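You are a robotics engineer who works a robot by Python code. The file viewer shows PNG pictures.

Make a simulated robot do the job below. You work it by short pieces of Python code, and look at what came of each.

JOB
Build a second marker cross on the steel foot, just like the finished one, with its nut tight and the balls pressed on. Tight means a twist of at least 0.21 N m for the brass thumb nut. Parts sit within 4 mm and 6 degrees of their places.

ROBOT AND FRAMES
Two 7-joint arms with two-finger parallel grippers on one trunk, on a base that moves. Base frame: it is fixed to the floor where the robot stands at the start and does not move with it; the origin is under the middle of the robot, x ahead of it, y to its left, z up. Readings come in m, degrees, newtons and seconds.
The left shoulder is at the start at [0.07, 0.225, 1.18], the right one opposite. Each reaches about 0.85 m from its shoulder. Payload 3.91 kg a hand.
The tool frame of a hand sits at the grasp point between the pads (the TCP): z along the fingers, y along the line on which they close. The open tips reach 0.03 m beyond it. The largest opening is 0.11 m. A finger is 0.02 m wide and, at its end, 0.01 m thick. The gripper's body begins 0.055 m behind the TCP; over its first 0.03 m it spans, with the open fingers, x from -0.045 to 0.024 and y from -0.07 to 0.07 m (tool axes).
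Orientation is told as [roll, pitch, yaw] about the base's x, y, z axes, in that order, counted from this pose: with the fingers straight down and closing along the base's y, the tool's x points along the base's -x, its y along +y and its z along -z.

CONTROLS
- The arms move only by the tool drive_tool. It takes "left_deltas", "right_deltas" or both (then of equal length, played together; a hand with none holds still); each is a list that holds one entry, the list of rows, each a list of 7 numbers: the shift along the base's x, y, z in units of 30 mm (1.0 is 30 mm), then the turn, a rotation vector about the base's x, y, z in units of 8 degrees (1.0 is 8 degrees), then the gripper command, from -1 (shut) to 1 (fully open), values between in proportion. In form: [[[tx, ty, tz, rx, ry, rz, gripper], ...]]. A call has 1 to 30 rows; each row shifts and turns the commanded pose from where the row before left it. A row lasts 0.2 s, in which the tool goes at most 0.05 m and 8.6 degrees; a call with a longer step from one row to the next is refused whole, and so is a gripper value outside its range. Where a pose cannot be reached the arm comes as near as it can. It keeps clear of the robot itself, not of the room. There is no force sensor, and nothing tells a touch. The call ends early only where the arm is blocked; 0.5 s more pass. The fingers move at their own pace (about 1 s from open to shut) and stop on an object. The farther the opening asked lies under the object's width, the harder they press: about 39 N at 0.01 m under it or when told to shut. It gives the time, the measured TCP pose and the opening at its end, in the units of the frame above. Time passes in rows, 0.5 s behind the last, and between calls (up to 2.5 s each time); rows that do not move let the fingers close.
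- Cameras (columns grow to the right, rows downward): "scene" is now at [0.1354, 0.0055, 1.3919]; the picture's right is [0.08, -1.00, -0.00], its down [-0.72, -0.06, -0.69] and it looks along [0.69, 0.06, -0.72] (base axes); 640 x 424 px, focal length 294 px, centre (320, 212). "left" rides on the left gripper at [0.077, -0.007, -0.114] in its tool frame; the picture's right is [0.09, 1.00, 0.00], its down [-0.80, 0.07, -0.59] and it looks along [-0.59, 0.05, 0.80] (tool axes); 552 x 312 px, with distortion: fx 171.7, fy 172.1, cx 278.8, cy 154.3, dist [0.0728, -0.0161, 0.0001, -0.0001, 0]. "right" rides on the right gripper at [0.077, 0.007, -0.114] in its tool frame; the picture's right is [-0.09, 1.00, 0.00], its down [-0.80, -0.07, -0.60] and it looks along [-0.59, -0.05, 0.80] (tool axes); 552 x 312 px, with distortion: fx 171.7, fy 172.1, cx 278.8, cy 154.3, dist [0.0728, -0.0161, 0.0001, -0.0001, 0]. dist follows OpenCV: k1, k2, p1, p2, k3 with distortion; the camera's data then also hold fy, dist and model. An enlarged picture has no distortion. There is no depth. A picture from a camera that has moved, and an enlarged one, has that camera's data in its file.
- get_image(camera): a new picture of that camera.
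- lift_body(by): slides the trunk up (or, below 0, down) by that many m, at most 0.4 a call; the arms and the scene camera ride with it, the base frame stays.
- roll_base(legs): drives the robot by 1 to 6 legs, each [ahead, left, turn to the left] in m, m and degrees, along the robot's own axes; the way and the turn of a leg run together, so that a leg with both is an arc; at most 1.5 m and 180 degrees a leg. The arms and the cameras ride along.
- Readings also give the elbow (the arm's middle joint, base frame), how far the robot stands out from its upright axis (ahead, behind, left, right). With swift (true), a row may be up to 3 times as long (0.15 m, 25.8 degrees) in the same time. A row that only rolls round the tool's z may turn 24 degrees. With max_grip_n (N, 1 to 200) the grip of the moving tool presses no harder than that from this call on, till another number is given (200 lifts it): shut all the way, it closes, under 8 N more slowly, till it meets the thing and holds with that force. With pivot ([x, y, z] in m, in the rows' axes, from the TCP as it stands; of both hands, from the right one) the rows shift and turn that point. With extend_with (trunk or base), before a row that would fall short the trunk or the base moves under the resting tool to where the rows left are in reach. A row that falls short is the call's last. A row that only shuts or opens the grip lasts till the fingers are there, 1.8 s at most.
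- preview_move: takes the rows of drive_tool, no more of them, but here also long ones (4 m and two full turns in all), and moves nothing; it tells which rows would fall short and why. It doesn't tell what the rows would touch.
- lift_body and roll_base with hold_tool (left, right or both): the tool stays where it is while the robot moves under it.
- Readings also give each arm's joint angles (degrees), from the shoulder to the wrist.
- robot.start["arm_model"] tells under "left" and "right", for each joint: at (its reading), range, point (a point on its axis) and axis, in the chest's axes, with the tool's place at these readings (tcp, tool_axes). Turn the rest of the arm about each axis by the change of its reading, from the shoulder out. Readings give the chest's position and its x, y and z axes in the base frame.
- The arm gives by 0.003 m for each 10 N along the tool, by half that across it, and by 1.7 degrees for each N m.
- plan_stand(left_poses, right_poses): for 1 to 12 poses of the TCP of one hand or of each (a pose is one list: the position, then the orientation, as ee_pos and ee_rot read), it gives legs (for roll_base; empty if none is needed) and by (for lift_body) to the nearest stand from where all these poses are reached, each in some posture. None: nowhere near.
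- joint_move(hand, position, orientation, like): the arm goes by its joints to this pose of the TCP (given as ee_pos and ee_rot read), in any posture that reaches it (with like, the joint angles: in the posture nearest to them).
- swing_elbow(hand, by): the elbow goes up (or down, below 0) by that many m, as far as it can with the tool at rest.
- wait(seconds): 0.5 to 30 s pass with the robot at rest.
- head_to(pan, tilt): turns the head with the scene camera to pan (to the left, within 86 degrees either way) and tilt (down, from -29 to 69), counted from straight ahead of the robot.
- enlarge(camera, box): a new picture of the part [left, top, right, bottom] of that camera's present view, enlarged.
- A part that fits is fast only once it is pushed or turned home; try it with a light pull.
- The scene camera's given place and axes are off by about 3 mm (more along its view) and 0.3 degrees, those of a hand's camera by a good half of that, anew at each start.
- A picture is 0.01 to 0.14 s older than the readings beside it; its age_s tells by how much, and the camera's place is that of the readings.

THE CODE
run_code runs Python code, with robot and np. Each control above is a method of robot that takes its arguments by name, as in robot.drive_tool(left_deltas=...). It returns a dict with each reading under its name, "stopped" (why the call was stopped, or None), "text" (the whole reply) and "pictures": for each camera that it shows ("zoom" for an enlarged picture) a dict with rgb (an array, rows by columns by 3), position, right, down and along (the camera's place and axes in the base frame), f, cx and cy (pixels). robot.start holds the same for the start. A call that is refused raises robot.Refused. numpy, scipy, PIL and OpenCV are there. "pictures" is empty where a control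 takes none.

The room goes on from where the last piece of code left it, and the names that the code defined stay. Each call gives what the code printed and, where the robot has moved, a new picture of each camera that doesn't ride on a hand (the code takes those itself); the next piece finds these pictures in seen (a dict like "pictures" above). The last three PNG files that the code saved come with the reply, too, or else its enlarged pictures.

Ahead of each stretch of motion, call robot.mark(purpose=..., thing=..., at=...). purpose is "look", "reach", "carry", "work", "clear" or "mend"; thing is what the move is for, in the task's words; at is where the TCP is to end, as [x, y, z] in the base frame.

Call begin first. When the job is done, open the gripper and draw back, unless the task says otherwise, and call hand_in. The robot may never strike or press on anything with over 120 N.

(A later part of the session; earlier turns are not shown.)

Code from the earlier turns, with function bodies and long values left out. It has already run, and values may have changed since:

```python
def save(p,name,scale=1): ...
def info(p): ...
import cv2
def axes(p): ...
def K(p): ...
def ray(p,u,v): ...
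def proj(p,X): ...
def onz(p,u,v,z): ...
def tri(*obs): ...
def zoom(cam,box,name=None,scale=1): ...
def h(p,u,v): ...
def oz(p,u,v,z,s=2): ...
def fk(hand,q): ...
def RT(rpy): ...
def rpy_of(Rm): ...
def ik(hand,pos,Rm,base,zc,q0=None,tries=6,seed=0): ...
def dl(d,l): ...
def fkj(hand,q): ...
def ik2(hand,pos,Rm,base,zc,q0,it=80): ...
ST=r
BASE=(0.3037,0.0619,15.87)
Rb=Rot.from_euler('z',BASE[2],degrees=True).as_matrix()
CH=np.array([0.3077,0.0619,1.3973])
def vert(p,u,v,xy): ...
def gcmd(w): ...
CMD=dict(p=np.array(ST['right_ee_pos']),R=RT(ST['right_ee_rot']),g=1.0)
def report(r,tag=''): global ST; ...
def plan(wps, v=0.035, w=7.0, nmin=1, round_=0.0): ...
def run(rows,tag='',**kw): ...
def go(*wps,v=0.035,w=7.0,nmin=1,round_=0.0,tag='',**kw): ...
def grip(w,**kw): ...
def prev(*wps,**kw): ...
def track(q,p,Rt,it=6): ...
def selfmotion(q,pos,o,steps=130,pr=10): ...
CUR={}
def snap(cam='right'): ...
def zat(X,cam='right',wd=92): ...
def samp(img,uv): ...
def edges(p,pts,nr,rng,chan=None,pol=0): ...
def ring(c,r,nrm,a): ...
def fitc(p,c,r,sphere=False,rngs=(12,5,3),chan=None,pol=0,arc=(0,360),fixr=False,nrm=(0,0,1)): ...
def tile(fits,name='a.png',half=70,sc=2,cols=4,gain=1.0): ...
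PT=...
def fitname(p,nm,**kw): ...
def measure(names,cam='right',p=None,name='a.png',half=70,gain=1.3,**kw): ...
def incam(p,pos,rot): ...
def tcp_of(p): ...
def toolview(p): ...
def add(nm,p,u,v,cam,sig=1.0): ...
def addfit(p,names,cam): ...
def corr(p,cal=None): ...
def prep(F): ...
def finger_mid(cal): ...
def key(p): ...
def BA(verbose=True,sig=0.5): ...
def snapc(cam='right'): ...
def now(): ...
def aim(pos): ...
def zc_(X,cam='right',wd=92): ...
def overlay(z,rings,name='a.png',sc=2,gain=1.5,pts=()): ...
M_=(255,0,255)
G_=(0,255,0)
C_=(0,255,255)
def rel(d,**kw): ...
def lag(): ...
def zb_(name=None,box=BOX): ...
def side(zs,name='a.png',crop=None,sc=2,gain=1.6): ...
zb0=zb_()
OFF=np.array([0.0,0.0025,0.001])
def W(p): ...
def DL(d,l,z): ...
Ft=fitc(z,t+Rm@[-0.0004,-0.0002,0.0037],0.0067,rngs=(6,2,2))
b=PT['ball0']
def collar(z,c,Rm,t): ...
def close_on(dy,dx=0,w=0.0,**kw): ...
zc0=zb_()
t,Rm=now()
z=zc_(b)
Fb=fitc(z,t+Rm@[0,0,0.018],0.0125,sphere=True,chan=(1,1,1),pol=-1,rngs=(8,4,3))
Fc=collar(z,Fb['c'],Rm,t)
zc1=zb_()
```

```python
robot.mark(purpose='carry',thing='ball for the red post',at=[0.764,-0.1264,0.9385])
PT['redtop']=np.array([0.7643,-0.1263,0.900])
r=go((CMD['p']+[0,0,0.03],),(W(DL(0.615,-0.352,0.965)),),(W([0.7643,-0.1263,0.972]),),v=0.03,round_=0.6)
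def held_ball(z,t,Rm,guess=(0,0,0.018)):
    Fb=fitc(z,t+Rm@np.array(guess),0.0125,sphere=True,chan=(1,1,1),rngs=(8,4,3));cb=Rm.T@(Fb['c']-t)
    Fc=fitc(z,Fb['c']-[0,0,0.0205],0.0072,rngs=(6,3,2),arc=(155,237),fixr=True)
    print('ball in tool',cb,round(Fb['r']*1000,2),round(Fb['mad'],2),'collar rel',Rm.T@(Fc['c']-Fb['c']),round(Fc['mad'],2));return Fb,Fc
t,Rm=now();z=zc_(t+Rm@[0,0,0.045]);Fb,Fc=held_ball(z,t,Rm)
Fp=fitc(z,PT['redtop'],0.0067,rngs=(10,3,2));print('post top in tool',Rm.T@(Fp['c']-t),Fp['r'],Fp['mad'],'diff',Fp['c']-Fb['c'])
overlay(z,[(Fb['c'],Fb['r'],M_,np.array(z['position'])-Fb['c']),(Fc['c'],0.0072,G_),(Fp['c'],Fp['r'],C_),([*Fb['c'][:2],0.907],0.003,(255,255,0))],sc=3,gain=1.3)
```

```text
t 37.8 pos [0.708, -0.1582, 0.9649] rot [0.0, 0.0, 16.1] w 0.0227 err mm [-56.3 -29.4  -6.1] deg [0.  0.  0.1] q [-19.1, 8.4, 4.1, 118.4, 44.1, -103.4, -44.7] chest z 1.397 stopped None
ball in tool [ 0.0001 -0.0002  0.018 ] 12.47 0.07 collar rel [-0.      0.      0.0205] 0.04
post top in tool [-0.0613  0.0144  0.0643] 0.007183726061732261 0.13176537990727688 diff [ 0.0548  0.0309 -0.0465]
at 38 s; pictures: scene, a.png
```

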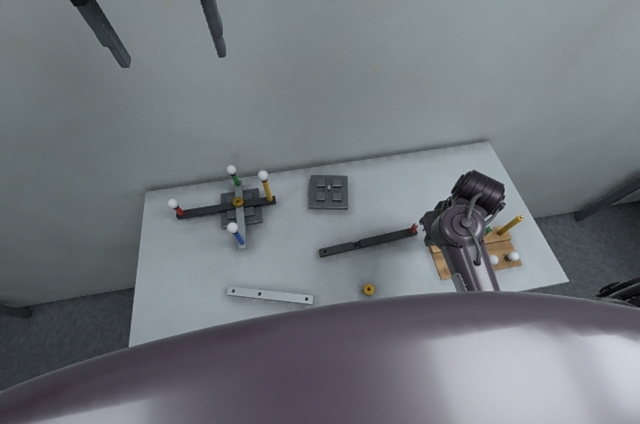

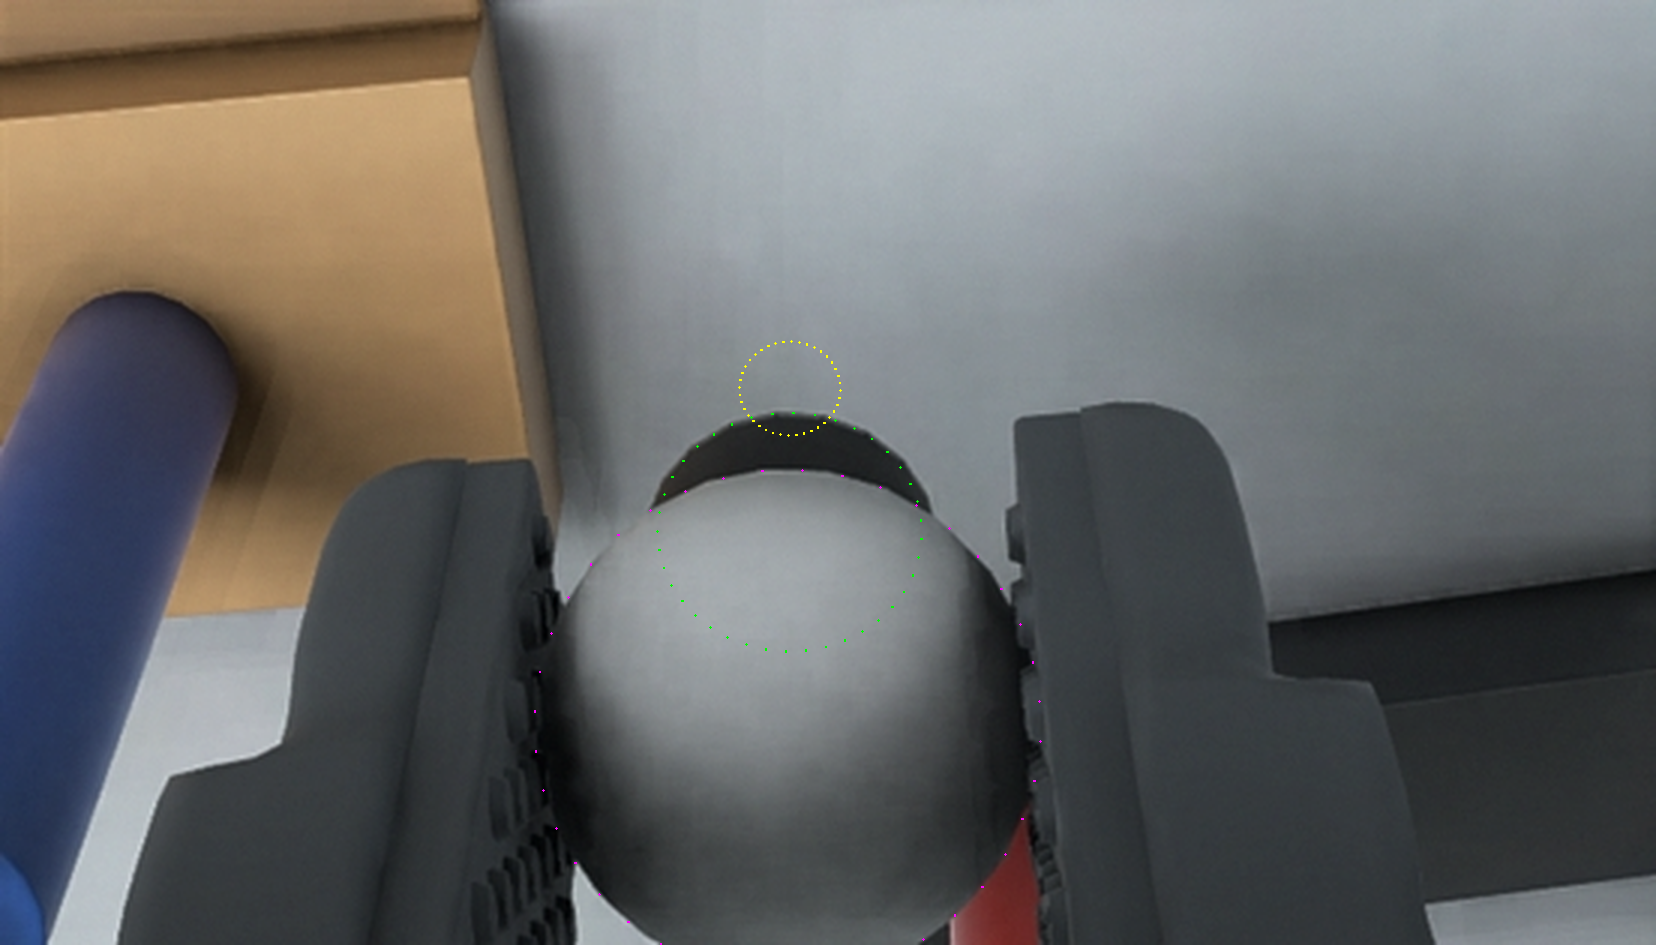

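```python
print(r['text'])
```

```text
time_s: 37.8
left_ee_pos: [0.7527, 0.3066, 1.3727]
left_ee_rot: [0.1, 0.1, 15.9]
left_gripper_width: 0.1102
left_joint angles: [141.1, 16.9, -121.9, 84.4, -84.1, 48.9, 145.8]
left_elbow: [0.4728, 0.4194, 1.6153]
right_ee_pos: [0.708, -0.1582, 0.9649]
right_ee_rot: [0.0, 0.0, 16.1]
right_gripper_width: 0.0227
right_joint angles: [-19.1, 8.4, 4.1, 118.4, 44.1, -103.4, -44.7]
right_elbow: [0.3684, -0.1998, 1.1116]
right hand out of reach, approached as far as the arm can: row 5 (row 5: the arm would meet the robot's body; short by 0.003 m and 0.0 degrees)
right joints allow a turn about the tool's z of: [0.0, -150.0]
trunk travel left (down, up): [-0.893, 0.047]
robot x, y, heading: [0.3009, 0.0607, 15.9]
stands out: [0.553, 0.265, 0.373, 0.379]
chest position: [0.3056, 0.0616, 1.397]
chest axes: [[0.9619, 0.2733, -0.0032], [-0.2733, 0.9619, 0.0005], [0.0032, 0.0004, 1.0]]
head pan, tilt: [-10.0, 62.0]
at 38 s; pictures: none, as the robot has not moved
```

```python
CMD['p']=(np.array(ST['right_ee_pos'])+now()[0]-[-0.0012,0.0012,0.0008]-[0.0003,0.0002,0.0005])/2;print(CMD['p'])
def check(rows,**kw):
    tx=robot.preview_move(right_deltas=[rows[:30]],**kw)['text']
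    return tx
def go(*wps,v=0.035,w=7.0,nmin=1,round_=0.0,tag='',**kw):
    rows=plan(wps,v,w,nmin,round_);tx=check(rows)
    if not tx.startswith('every row is in reach'): raise RuntimeError('preview: '+tx)
    r=run(rows,tag,**kw)
    for ln in r['text'].split('\n'):
        if 'out of reach' in ln or 'blocked' in ln: print('!!',ln);raise RuntimeError(ln)
    return r
prev((W([0.7643,-0.1263,0.972]),),v=0.03)
prev((W([0.7643,-0.1263,0.972]),[0,0,25]),v=0.03)
prev((W([0.7643,-0.1263,0.972]),),(W([0.735,-0.04,0.97]),[0,0,-70]),(W([0.735,-0.04,0.885]),),v=0.04,w=8)
```

```text
[ 0.7093 -0.159   0.9641]
right hand would fall short: row 1, 2, 3, 4 (row 1: the arm would meet the robot's body; short by 0.01 m and 0.0 degrees; another posture of the arm reaches the last pose; with extend_with the robot looks for a place from which the rows are in reach)
right hand would fall short: row 2, 3 (row 2: the arm would meet the robot's body; short by 0.02 m and 3.0 degrees; another posture of the arm reaches the last pose; with extend_with the robot looks for a place from which the rows are in reach)
right hand would fall short: row 1, 2, 3, 4, 5, 6, 7, 8, 9, 10, 11, 12, 13 (row 1: the arm would meet the robot's body; short by 0.017 m and 0.0 degrees; another posture of the arm reaches the last pose; with extend_with the robot looks for a place from which the rows are in reach)
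at 38 s; pictures: scene
```

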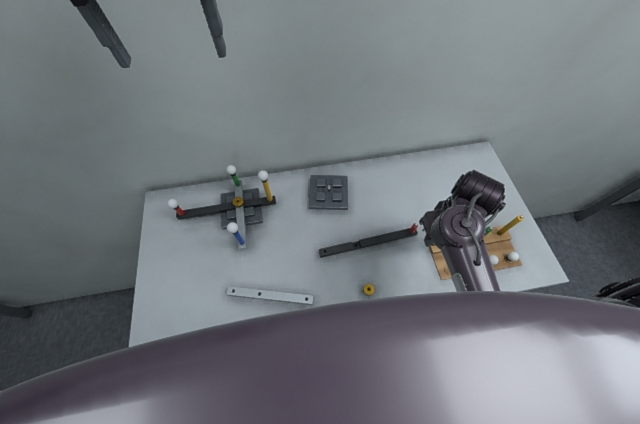

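```python
def segd(p,a,b):
    u=np.clip((p-a)@(b-a)/((b-a)@(b-a)),0,1);return np.linalg.norm(p-a-u*(b-a)),u
def camd(q):
    t,Rr,J,pts=fkj('right',np.array(q,float));c=t+Rr@[0.085,0.007,-0.125]
    return np.round(segd(c,pts[3],pts[4]),3),np.round(pts[3],3),np.round(Rr.T@(pts[4]-t),3),np.round(Rr.T@(pts[3]-t),3)
for q in ([-1.4,-4.8,37.6,124.7,15.3,-110.8,-52],[-7.1,-1.5,31.8,107.7,13.3,-100.9,-45.1],[-18.9,-10.2,23.9,110.1,42.6,-88.2,-68.7],[-9.2,1.5,7.5,105.5,22.2,-96.8,-29.5],ST['right_joint angles']): print(q,camd(q))
q=np.array(ST['right_joint angles']);p1,Rt=fkj('right',q)[:2]
for sgn in (1,-1):
    qq=q.copy();last=None
    for k in range(25):
        nv=np.linalg.svd(fkj('right',qq)[2])[2][-1];nv*=np.sign(nv[4])*sgn
        if k%4==0: print(np.round(qq),*camd(qq)[:2])
        qq=track(qq+3*nv,p1,Rt)
for wp in ([0.709,-0.158,0.94],[0.72,-0.18,0.965],[0.74,-0.16,0.95],[0.70,-0.13,0.965]): 
    print(wp);prev((wp,),v=0.03)
for o in ([0,-10,16],[0,0,50],[0,0,90]): print(o);prev((W([0.7643,-0.1263,0.972]),o),v=0.03)
```

```text
[-1.4, -4.8, 37.6, 124.7, 15.3, -110.8, -52] (array([0.073, 0.945]), array([ 0.075, -0.211, -0.3  ]), array([ 0.043,  0.055, -0.163]), array([ 0.265,  0.217, -0.084]))
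[-7.1, -1.5, 31.8, 107.7, 13.3, -100.9, -45.1] (array([0.075, 0.965]), array([ 0.047, -0.227, -0.299]), array([ 0.052,  0.052, -0.176]), array([ 0.293,  0.201, -0.143]))
[-18.9, -10.2, 23.9, 110.1, 42.6, -88.2, -68.7] (array([0.107, 0.937]), array([-0.012, -0.179, -0.286]), array([ 0.027,  0.07 , -0.192]), array([ 0.283,  0.195, -0.219]))
[-9.2, 1.5, 7.5, 105.5, 22.2, -96.8, -29.5] (array([0.064, 0.935]), array([ 0.038, -0.235, -0.299]), array([ 0.065,  0.037, -0.181]), array([ 0.348,  0.073, -0.17 ]))
[-19.1, 8.4, 4.1, 118.4, 44.1, -103.4, -44.7] (array([0.063, 0.87 ]), array([-0.011, -0.27 , -0.286]), array([ 0.052,  0.051, -0.173]), array([ 0.336,  0.054, -0.145]))
[ -19.    8.    4.  118.   44. -103.  -45.] [0.063 0.87 ] [-0.011 -0.27  -0.286]
[ -18.   12.    1.  117.   54. -105.  -50.] [0.062 0.843] [-0.006 -0.288 -0.284]
[ -17.   16.   -3.  116.   63. -107.  -54.] [0.06  0.815] [ 0.001 -0.308 -0.281]
[ -16.   21.   -7.  115.   72. -109.  -58.] [0.056 0.79 ] [ 0.01  -0.33  -0.275]
[ -14.   26.  -12.  114.   81. -112.  -61.] [0.051 0.769] [ 0.021 -0.352 -0.268]
[ -12.   31.  -17.  113.   89. -115.  -64.] [0.046 0.755] [ 0.033 -0.375 -0.258]
[  -9.   36.  -22.  111.   96. -119.  -65.] [0.042 0.748] [ 0.047 -0.396 -0.245]
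[ -19.    8.    4.  118.   44. -103.  -45.] [0.063 0.87 ] [-0.011 -0.27  -0.286]
[ -20.    5.    7.  119.   35. -102.  -40.] [0.062 0.895] [-0.015 -0.252 -0.288]
[ -20.    1.   11.  120.   25. -102.  -34.] [0.061 0.916] [-0.016 -0.235 -0.289]
[ -19.   -2.   14.  120.   15. -101.  -29.] [0.059 0.934] [-0.015 -0.219 -0.289]
[ -19.   -5.   18.  120.    5. -101.  -24.] [0.056 0.946] [-0.012 -0.204 -0.289]
[ -18.   -8.   21.  120.   -4. -101.  -19.] [0.054 0.953] [-0.007 -0.189 -0.289]
[ -16.  -11.   25.  120.  -14. -101.  -13.] [0.052 0.954] [ 0.001 -0.176 -0.289]
[0.709, -0.158, 0.94]
every row is in reach
[0.72, -0.18, 0.965]
every row is in reach
[0.74, -0.16, 0.95]
every row is in reach
[0.7, -0.13, 0.965]
right hand would fall short: row 1, 2, 3 (row 1: the arm would meet the robot's body; short by 0.007 m and 0.0 degrees; another posture of the arm reaches the last pose; with extend_with the robot looks for a place from which the rows are in reach)
[0, -10, 16]
every row is in reach
[0, 0, 50]
every row is in reach
[0, 0, 90]
every row is in reach
at 38 s; pictures: scene
```

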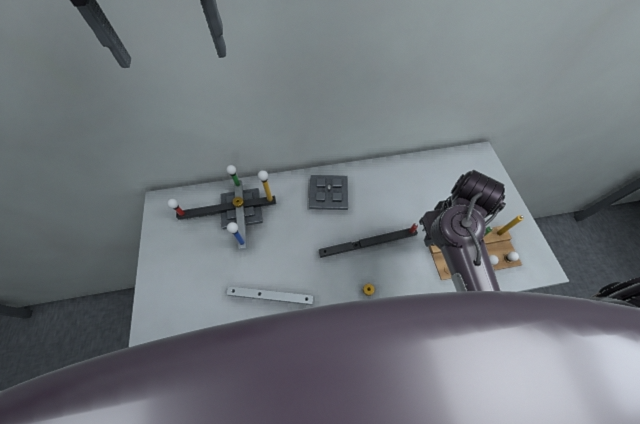

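```python
def ikq5(pos,o,zc,q5=18,q0=None):
    q=np.array(ik2('right',pos,RT(o),BASE,zc,q0 or [10,10,-20,90,0,-95,-o[2]])[0],float)
    p1=Rb.T@(np.array(pos)-np.array([CH[0],CH[1],zc]));Rt=Rb.T@RT(o);q=track(q,p1,Rt)
    for k in range(30):
        nv=np.linalg.svd(fkj('right',q)[2])[2][-1];q=track(q+np.clip((q5-q[4])/nv[4],-4,4)*nv,p1,Rt,3)
    return np.round(q),camd(q)[0][0]
for nm,p,o in [('red ball',[0.764,-0.126,0.972],[0,0,16]),('black pick',[0.735,-0.04,0.885],[0,0,-70]),('black turn',[0.76,-0.02,0.94],[0,0,0]),('black turn',[0.78,0.05,0.94],[0,0,20]),('black place',[0.867,0.16,0.90],[0,0,94]),('nut',[0.871,0.1025,0.92],[0,0,20]),('nut hi',[0.871,0.1025,0.95],[0,0,20]),('nut pick',[0.6,-0.02,0.885],[0,0,60]),('nut pick hi',[0.6,-0.02,0.94],[0,0,60]),('grey pick',[0.558,0.19,0.885],[0,0,90]),('grey hi',[0.558,0.19,0.94],[0,0,90]),('grey place',[0.816,0.098,0.94],[0,0,4]),('yellow',[0.877,0.018,1.05],[0,0,16]),('yellow',[0.877,0.018,1.05],[0,0,60]),('blue',[0.756,0.094,1.025],[0,0,80]),('green',[0.925,0.105,1.0],[0,-25,16])]:
    print(nm.ljust(12),*ikq5(p,o,1.442))
```

```text
red ball     [ -9.   1.   9. 105.  18. -96. -27.] 0.063
black pick   [-10.  -2.  -3.  92.  18. -82.  71.] 0.124
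black turn   [ -6.   1.  -8.  97.  18. -91.   6.] 0.066
black turn   [  3.  -1. -16.  88.  18. -91.  -6.] 0.064
black place  [ 33. -14. -12.  39.  18. -73. -78.] 0.128
nut          [ 25.  -8. -11.  56.  18. -81.  -8.] 0.077
nut hi       [ 24.  -7. -13.  62.  18. -87.  -7.] 0.07
nut pick     [-31.   6. -17. 108.  18. -76. -44.] 0.099
nut pick hi  [-32.  11. -20. 119.  18. -85. -39.] 0.087
grey pick    [ -5.   2. -54.  87.  18. -82. -38.] 0.089
grey hi      [ -3.   5. -57.  97.  18. -91. -35.] 0.076
grey place   [ 13.  -5. -18.  75.  18. -89.  12.] 0.071
yellow       [  20.    2.   -9.   85.   18. -105.   -9.] 0.042
yellow       [  20.    2.   -9.   85.   18. -105.  -53.] 0.079
blue         [   6.    2.  -26.   99.   18. -105.  -56.] 0.083
green        [ 17.  -5. -14.  76.  18. -69.  -4.] 0.093
at 38 s; pictures: none, as the robot has not moved
```

```python
robot.mark(purpose='carry',thing='ball for the red post',at=[0.764,-0.1264,0.9385])
r=robot.lift_body(by=0.045,hold_tool='right');report(r);ZC=r['chest position'][2];CH[2]=ZC
CMD['p']=(np.array(ST['right_ee_pos'])+now()[0]-[-0.0012,0.0012,0.0008]-[0.0003,0.0002,0.0005])/2;print(CMD['p'])
r=go((W([0.7643,-0.1263,0.972]),[0,0,45]),v=0.03)
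t,Rm=now();z=zc_(t+Rm@[0,0,0.045]);Fb,Fc=held_ball(z,t,Rm)
Fp=fitc(z,PT['redtop'],0.0067,rngs=(12,3,2));print('post top in tool',Rm.T@(Fp['c']-t),Fp['r'],Fp['mad'],'diff',Fp['c']-Fb['c'],Fp['c'])
overlay(z,[(Fb['c'],Fb['r'],M_,np.array(z['position'])-Fb['c']),(Fc['c'],0.0072,G_),(Fp['c'],Fp['r'],C_),([*Fb['c'][:2],0.907],0.003,(255,255,0))],sc=3,gain=1.3)
```

```text
t 39.1 pos [0.7083, -0.1578, 0.9647] rot [0.0, 0.0, 16.1] w 0.0227 err mm [-1.   1.2  0.6] deg [0.  0.  0.1] q [-17.8, 2.1, 6.1, 111.3, 46.2, -95.3, -51.5] chest z 1.4412 stopped None
[ 0.7096 -0.1586  0.9639]
 t 40.8 pos [0.7642, -0.1288, 0.9713] rot [-0.2, 0.2, 45.0] w 0.0227 err mm [-0.1  0.   0.3] deg [-0.28 -0.    0.  ] q [-8.8, 3.4, 4.6, 104.8, 32.7, -97.2, -65.6] chest z 1.4412 stopped None
ball in tool [ 0.0001 -0.0002  0.018 ] 12.48 0.04 collar rel [-0.0001  0.0004  0.0205] 0.05
post top in tool [-0.0007 -0.0002  0.0722] 0.006790222634628224 0.044940083970307576 diff [ 0.0008  0.0005 -0.0542] [ 0.7628 -0.1273  0.9   ]
at 41 s; pictures: scene, a.png
```

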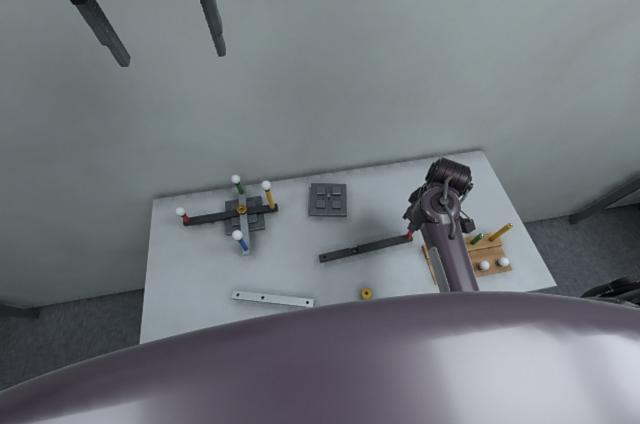

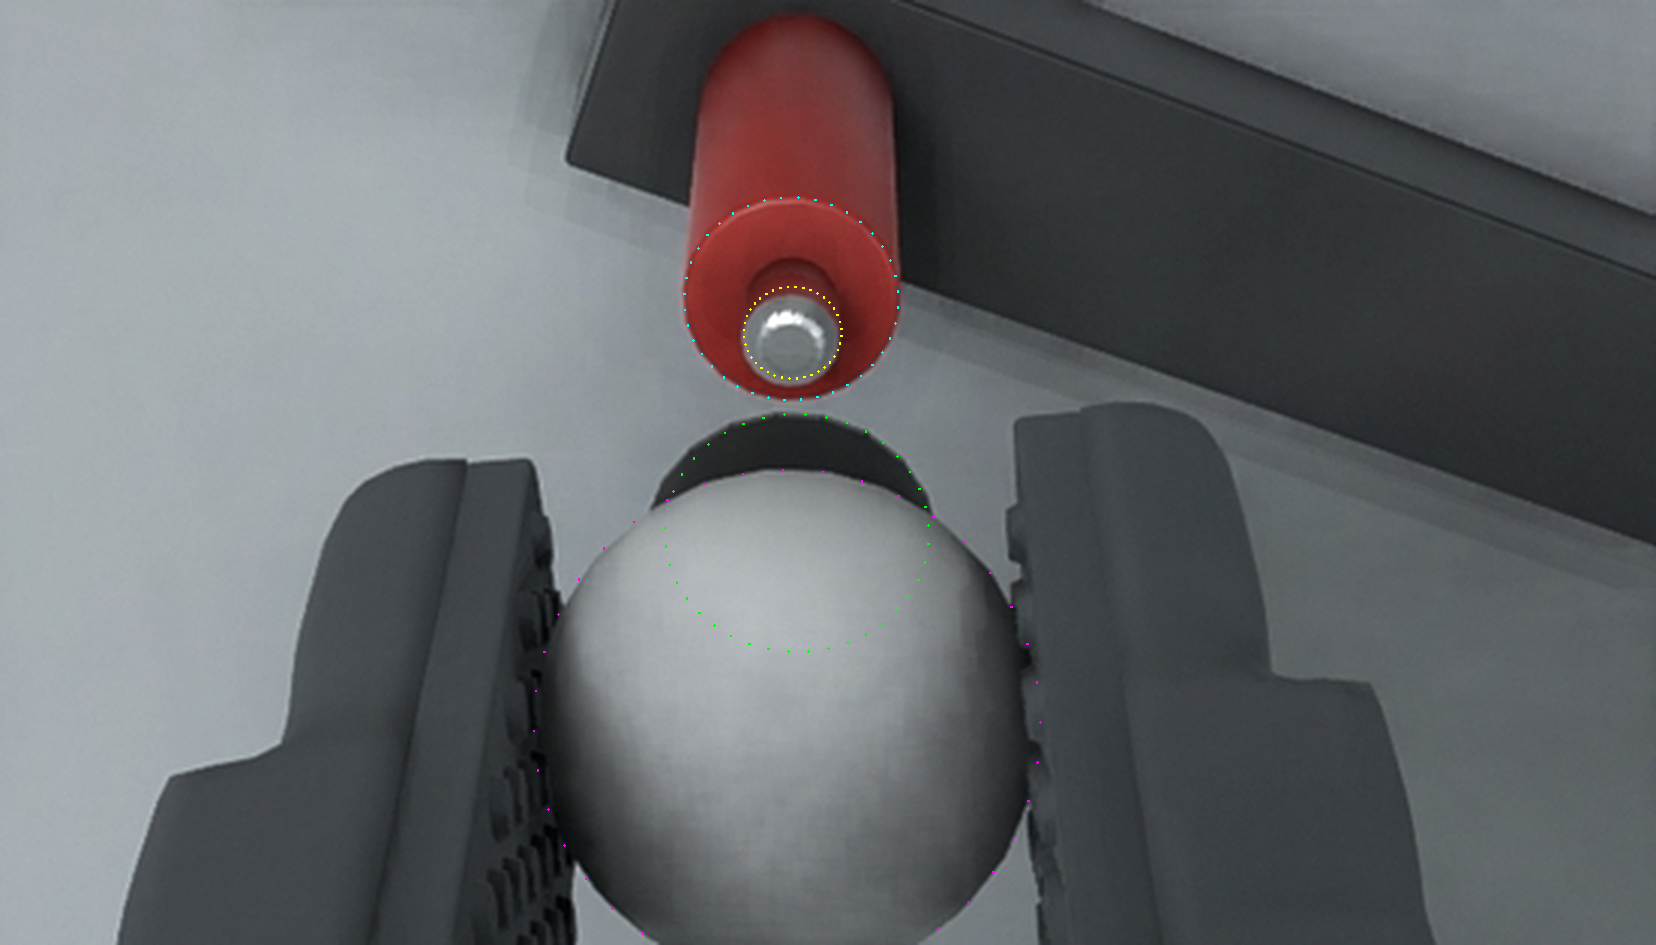

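```python
r=rel([0.0006,0.0005,-0.020],v=0.01)
t,Rm=now();z=zc_(t+Rm@[0,0,0.045]);Fb,Fc=held_ball(z,t,Rm)
Fp=fitc(z,t+Rm@[0,0,0.0522],0.0068,rngs=(8,3,2),arc=(140,310),fixr=True);print('post top in tool',Rm.T@(Fp['c']-t),Fp['r'],Fp['mad'],'diff',Fp['c']-Fb['c'],Fp['c'])
overlay(z,[(Fb['c'],Fb['r'],M_,np.array(z['position'])-Fb['c']),(Fc['c'],0.0072,G_),(Fp['c'],Fp['r'],C_)],sc=3,gain=1.3)
```

```text
t 41.8 pos [0.7638, -0.1289, 0.9516] rot [-0.2, 0.1, 44.9] w 0.0227 err mm [-1.1 -0.6  0.6] deg [-0.21 -0.07 -0.1 ] q [-8.5, 1.3, 5.9, 101.6, 32.0, -93.7, -66.6] chest z 1.4412 stopped None
ball in tool [ 0.0001 -0.0002  0.018 ] 12.47 0.05 collar rel [-0.0001  0.0005  0.0205] 0.04
post top in tool [-0.     -0.001   0.0522] 0.0068 0.05596382216501272 diff [ 0.0007 -0.0006 -0.0342] [ 0.7631 -0.1284  0.9018]
at 42 s; pictures: scene, a.png
```

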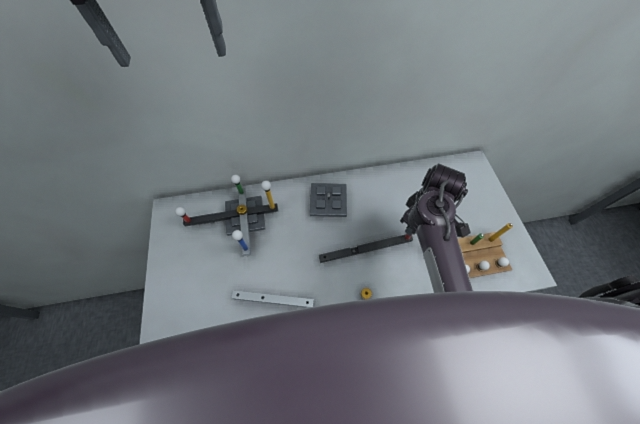

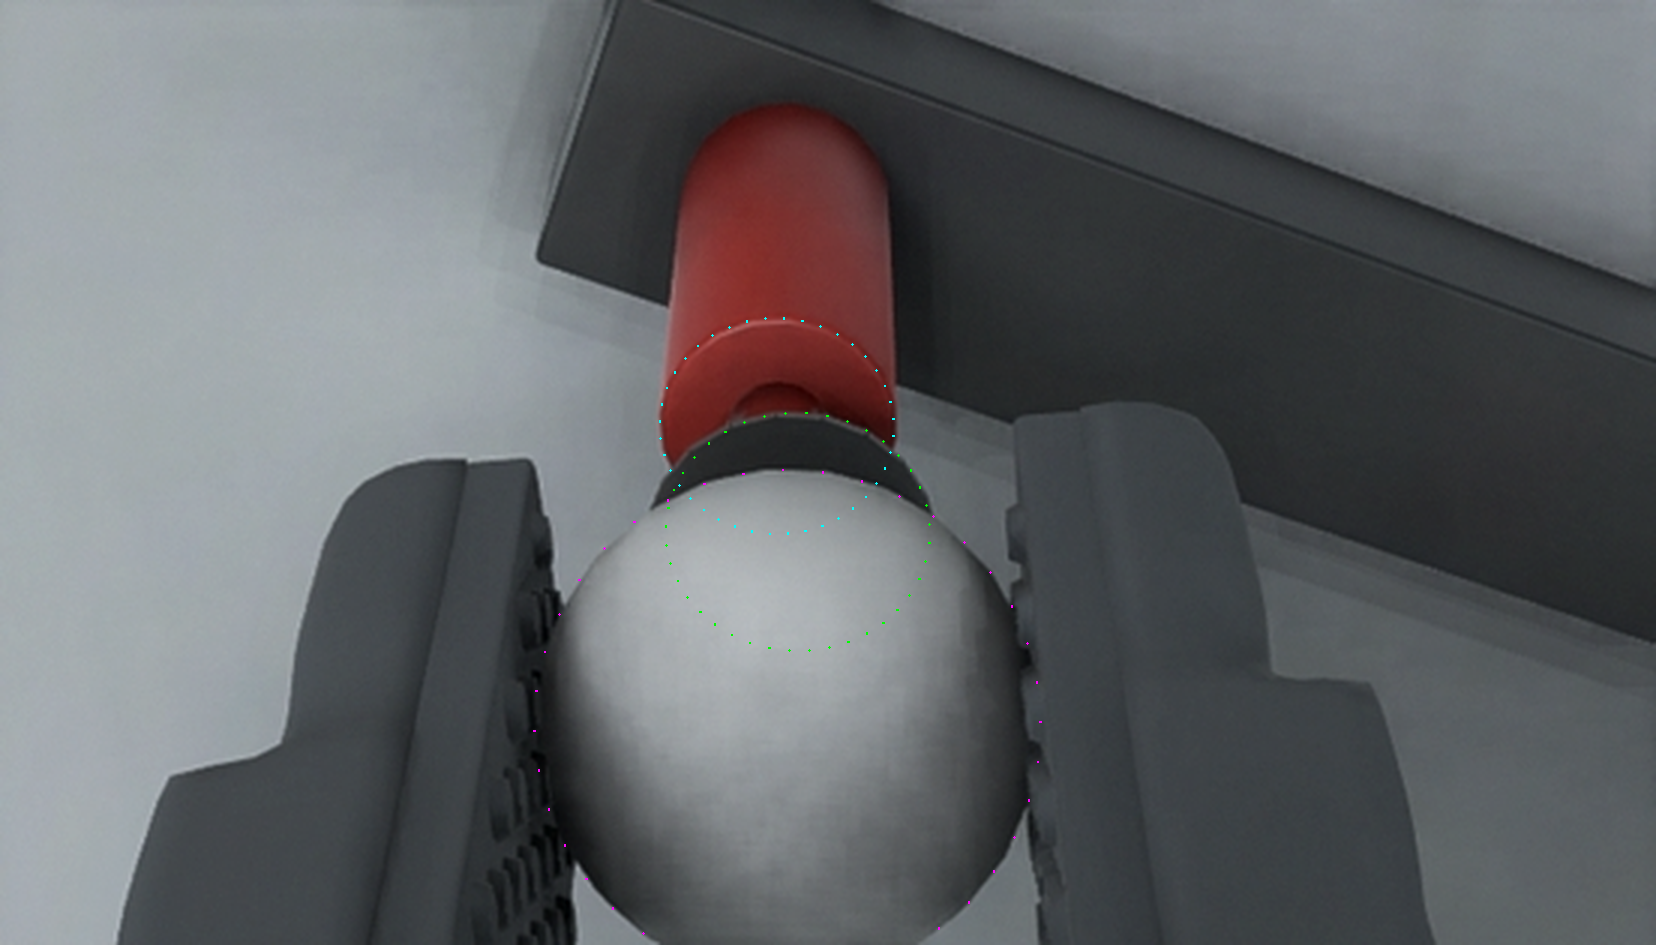

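```python
robot.mark(purpose='work',thing='ball on the red post',at=[0.764,-0.1264,0.9385])
d=Rm@[0,-0.0008,0]
r=go((CMD['p']+d+[0,0,-0.003],),(CMD['p']+d+[0,0,-0.0125],),v=0.004);print(lag());zd0=zb_(box=[228,100,320,152])
side([zd0],sc=3)
```

```text
t 43.0 pos [0.7642, -0.1298, 0.9396] rot [-0.2, 0.1, 44.9] w 0.0227 err mm [-1.3 -0.9  1.1] deg [-0.21 -0.07 -0.1 ] q [-8.1, 0.0, 7.0, 99.7, 31.4, -91.5, -67.4] chest z 1.4412 stopped None
[-2.3337  0.3907  1.7235]
at 43 s; pictures: scene, a.png
```

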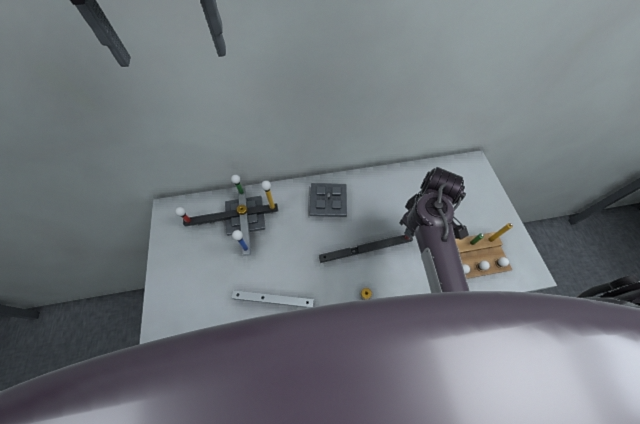

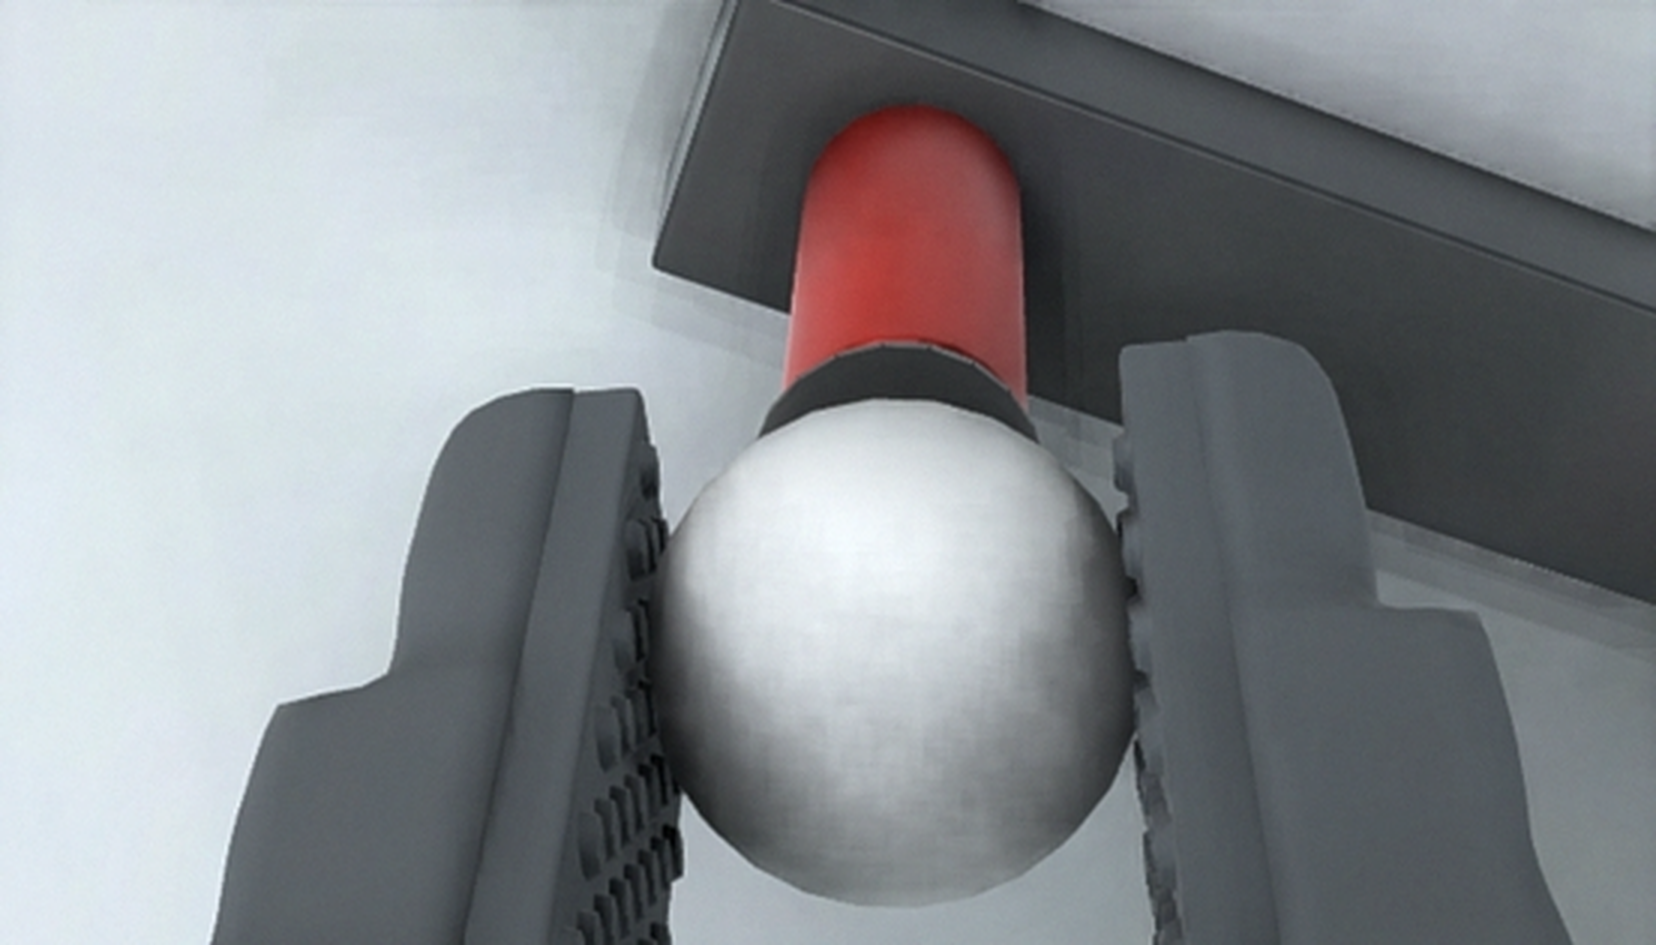

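```python
BX=[228,100,320,152]
def shift(a,b,box):
    g=lambda z:cv2.GaussianBlur(np.asarray(z['rgb'],np.float32).mean(2),(0,0),1.0)
    A,B=g(a),g(b);l,t_,r_,b_=box;res=cv2.matchTemplate(B,A[t_:b_,l:r_],cv2.TM_CCOEFF_NORMED);y,x=np.unravel_index(res.argmax(),res.shape)
    def sub(m,c,p_): return 0.5*(m-p_)/(m-2*c+p_)
    try: return np.round([x+sub(*res[y,x-1:x+2])-l,y+sub(*res[y-1:y+2,x])-t_],2)
    except Exception: return np.array([x-l,y-t_])
ser=[zd0]
for k in range(3):
    r=rel([0,0,-0.0025],v=0.003);ser.append(zb_(box=BX));print(lag(),'bar corner px',shift(zd0,ser[-1],(200,60,245,105)),'ball px',shift(zd0,ser[-1],(260,270,340,310)))
side(ser,crop=(200,0,400,315))
```

```text
t 43.8 pos [0.7637, -0.1292, 0.9381] rot [-0.2, 0.0, 44.9] w 0.0227 err mm [-1.8 -0.3  2.1] deg [-0.14 -0.14 -0.1 ] q [-8.0, -0.3, 7.2, 99.2, 31.3, -91.0, -67.5] chest z 1.4412 stopped None
[-2.4295  0.3431  2.1469] bar corner px [-4.2   4.04] ball px [-0.08  0.04]
 t 44.4 pos [0.7637, -0.1291, 0.9377] rot [-0.2, 0.0, 44.9] w 0.0227 err mm [-1.8 -0.2  4.2] deg [-0.14 -0.14 -0.1 ] q [-8.0, -0.4, 7.3, 99.0, 31.2, -90.9, -67.5] chest z 1.4413 stopped None
[-2.4276  0.399   4.1793] bar corner px [-4.23  4.68] ball px [0.01 0.03]
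 t 44.8 pos [0.7638, -0.129, 0.9376] rot [-0.3, 0.0, 44.9] w 0.0227 err mm [-1.7 -0.1  6.6] deg [-0.21 -0.21 -0.1 ] q [-7.8, -0.4, 7.3, 98.7, 31.1, -90.8, -67.5] chest z 1.4419 stopped None
[-2.3531  0.4041  6.6758] bar corner px [-4.38  4.4 ] ball px [-0.08  0.04]
at 45 s; pictures: scene, a.png
```

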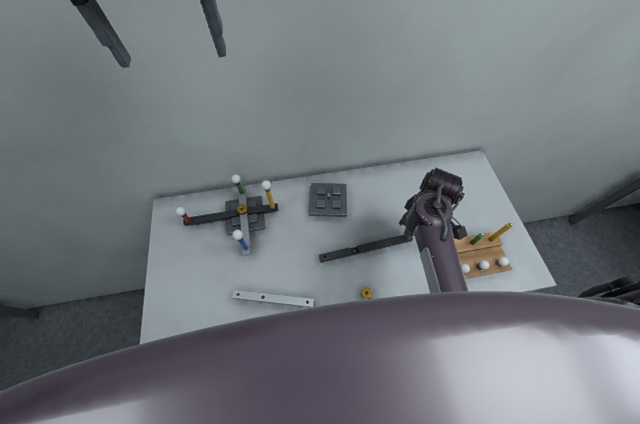

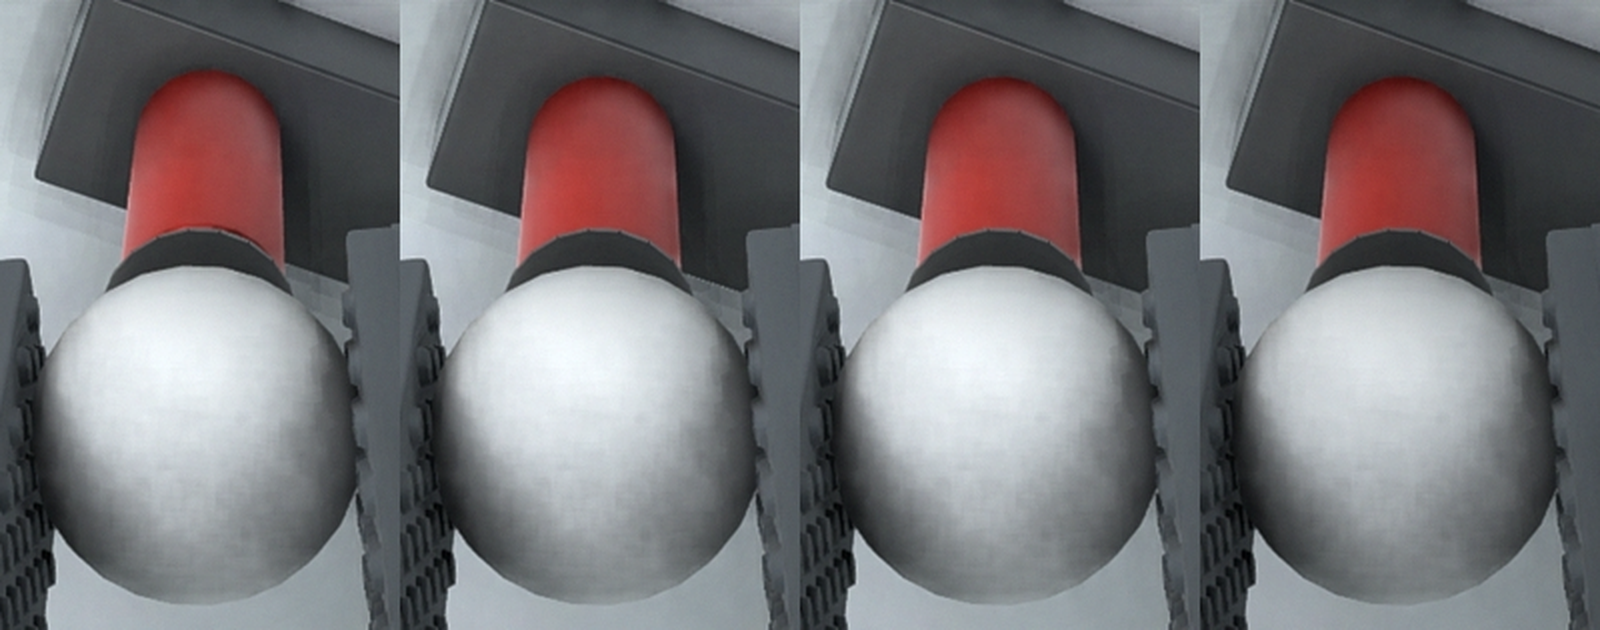

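```python
r=rel([0,0,0.0095],v=0.004);zp=zb_(box=BX);print(lag(),'bar corner px',shift(ser[-1],zp,(196,64,241,109)),'post foot px',shift(ser[-1],zp,(275,30,335,70)))
side([ser[-1],zp],crop=(180,0,420,315),sc=3)
```

```text
t 46.0 pos [0.7638, -0.1278, 0.9406] rot [-0.2, 0.0, 44.9] w 0.0227 err mm [-1.7  1.1  0.1] deg [-0.14 -0.14 -0.1 ] q [-8.0, 0.0, 7.0, 99.7, 31.2, -91.7, -67.1] chest z 1.442 stopped None
[-2.7072  0.9017  1.2879] bar corner px [ 1.86 -9.04] post foot px [-0.45 -5.69]
at 46 s; pictures: scene, a.png
```

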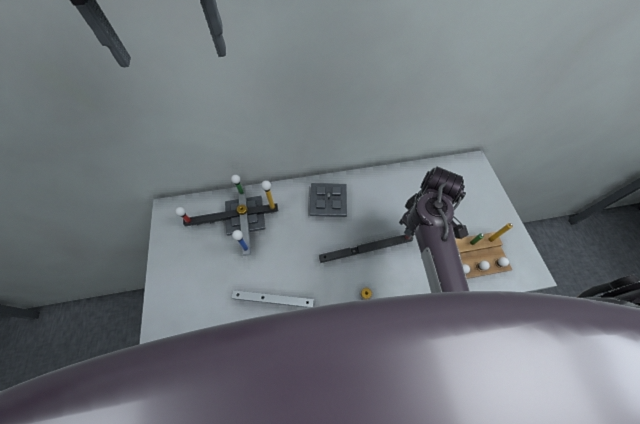

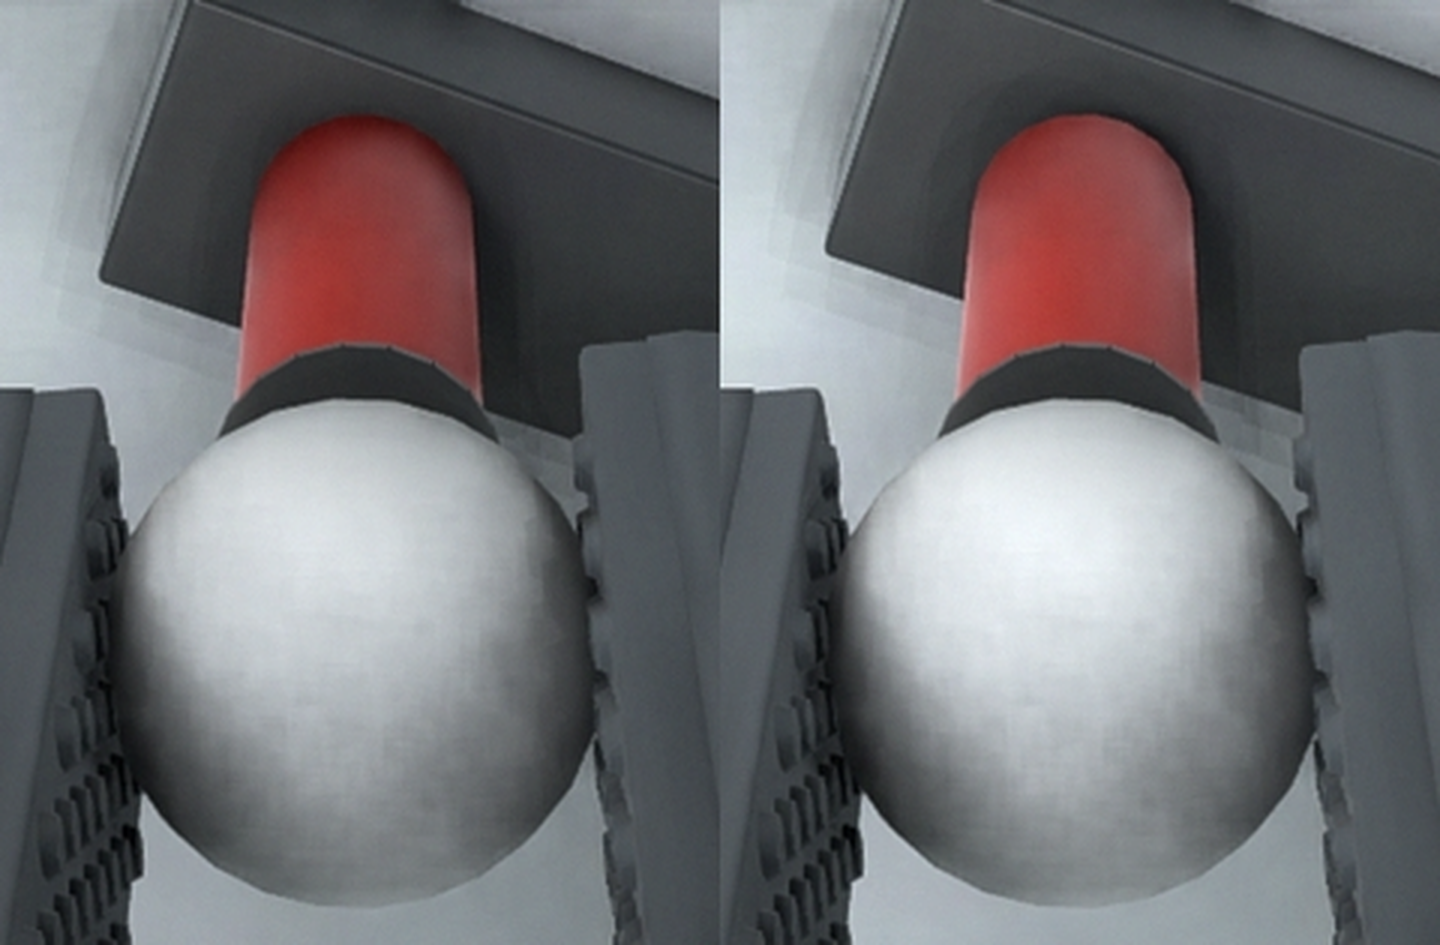

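```python
r=rel([0,0,-0.0042],v=0.005)
robot.mark(purpose='clear',thing='ball on the red post',at=[0.789,-0.102,0.937])
r=grip(0.044)
u=(PT['blkL']-PT['blkS']);u[2]=0;u/=np.linalg.norm(u);yawB=np.degrees(np.arctan2(u[1],u[0]));print(yawB)
notch=PT['blkS']+u*0.085;gp=notch+u*0.058;print(notch,gp)
robot.mark(purpose='reach',thing='black bar',at=[gp[0],gp[1],0.884])
r=go((CMD['p']+[0.024,0.024,0],),(W([0.772,-0.052,0.922]),[0,0,-5]),(W([gp[0],gp[1],0.908]),[0,0,yawB]),v=0.03,w=8,round_=0.5)
save(snap(),'b.png',2)
t,Rm=now();print(t,rpy_of(Rm))
save(zc_(notch+u*0.02,wd=150),'a.png',2)
```

```text
t 46.5 pos [0.7644, -0.1275, 0.9383] rot [-0.2, 0.0, 44.9] w 0.0227 err mm [-1.1  1.4  2. ] deg [-0.14 -0.14 -0.1 ] q [-7.9, -0.3, 7.3, 99.0, 31.0, -91.0, -67.3] chest z 1.442 stopped None
grip t 47.3 pos [0.7647, -0.1277, 0.9387] rot [-0.1, 0.1, 44.9] w 0.0441 err mm [-0.8  1.2  2.4] deg [-0.14  0.   -0.1 ] q [-7.9, -0.3, 7.3, 99.0, 31.0, -91.1, -67.3] chest z 1.442 stopped None
-69.98155829187588
[0.7109 0.0191 0.8664] [ 0.7308 -0.0354  0.8664]
 t 51.2 pos [0.7291, -0.0367, 0.9076] rot [-0.4, -0.1, -70.2] w 0.0441 err mm [-1.7  1.2  0.6] deg [-0.23  0.34 -0.22] q [-4.5, -6.9, -7.8, 90.6, 68.9, -81.9, 24.6] chest z 1.4439 stopped None
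[ 0.7299 -0.0361  0.9086] [ -0.3199  -0.1187 -70.2199]
at 51 s; pictures: scene, b.png, a.png
```

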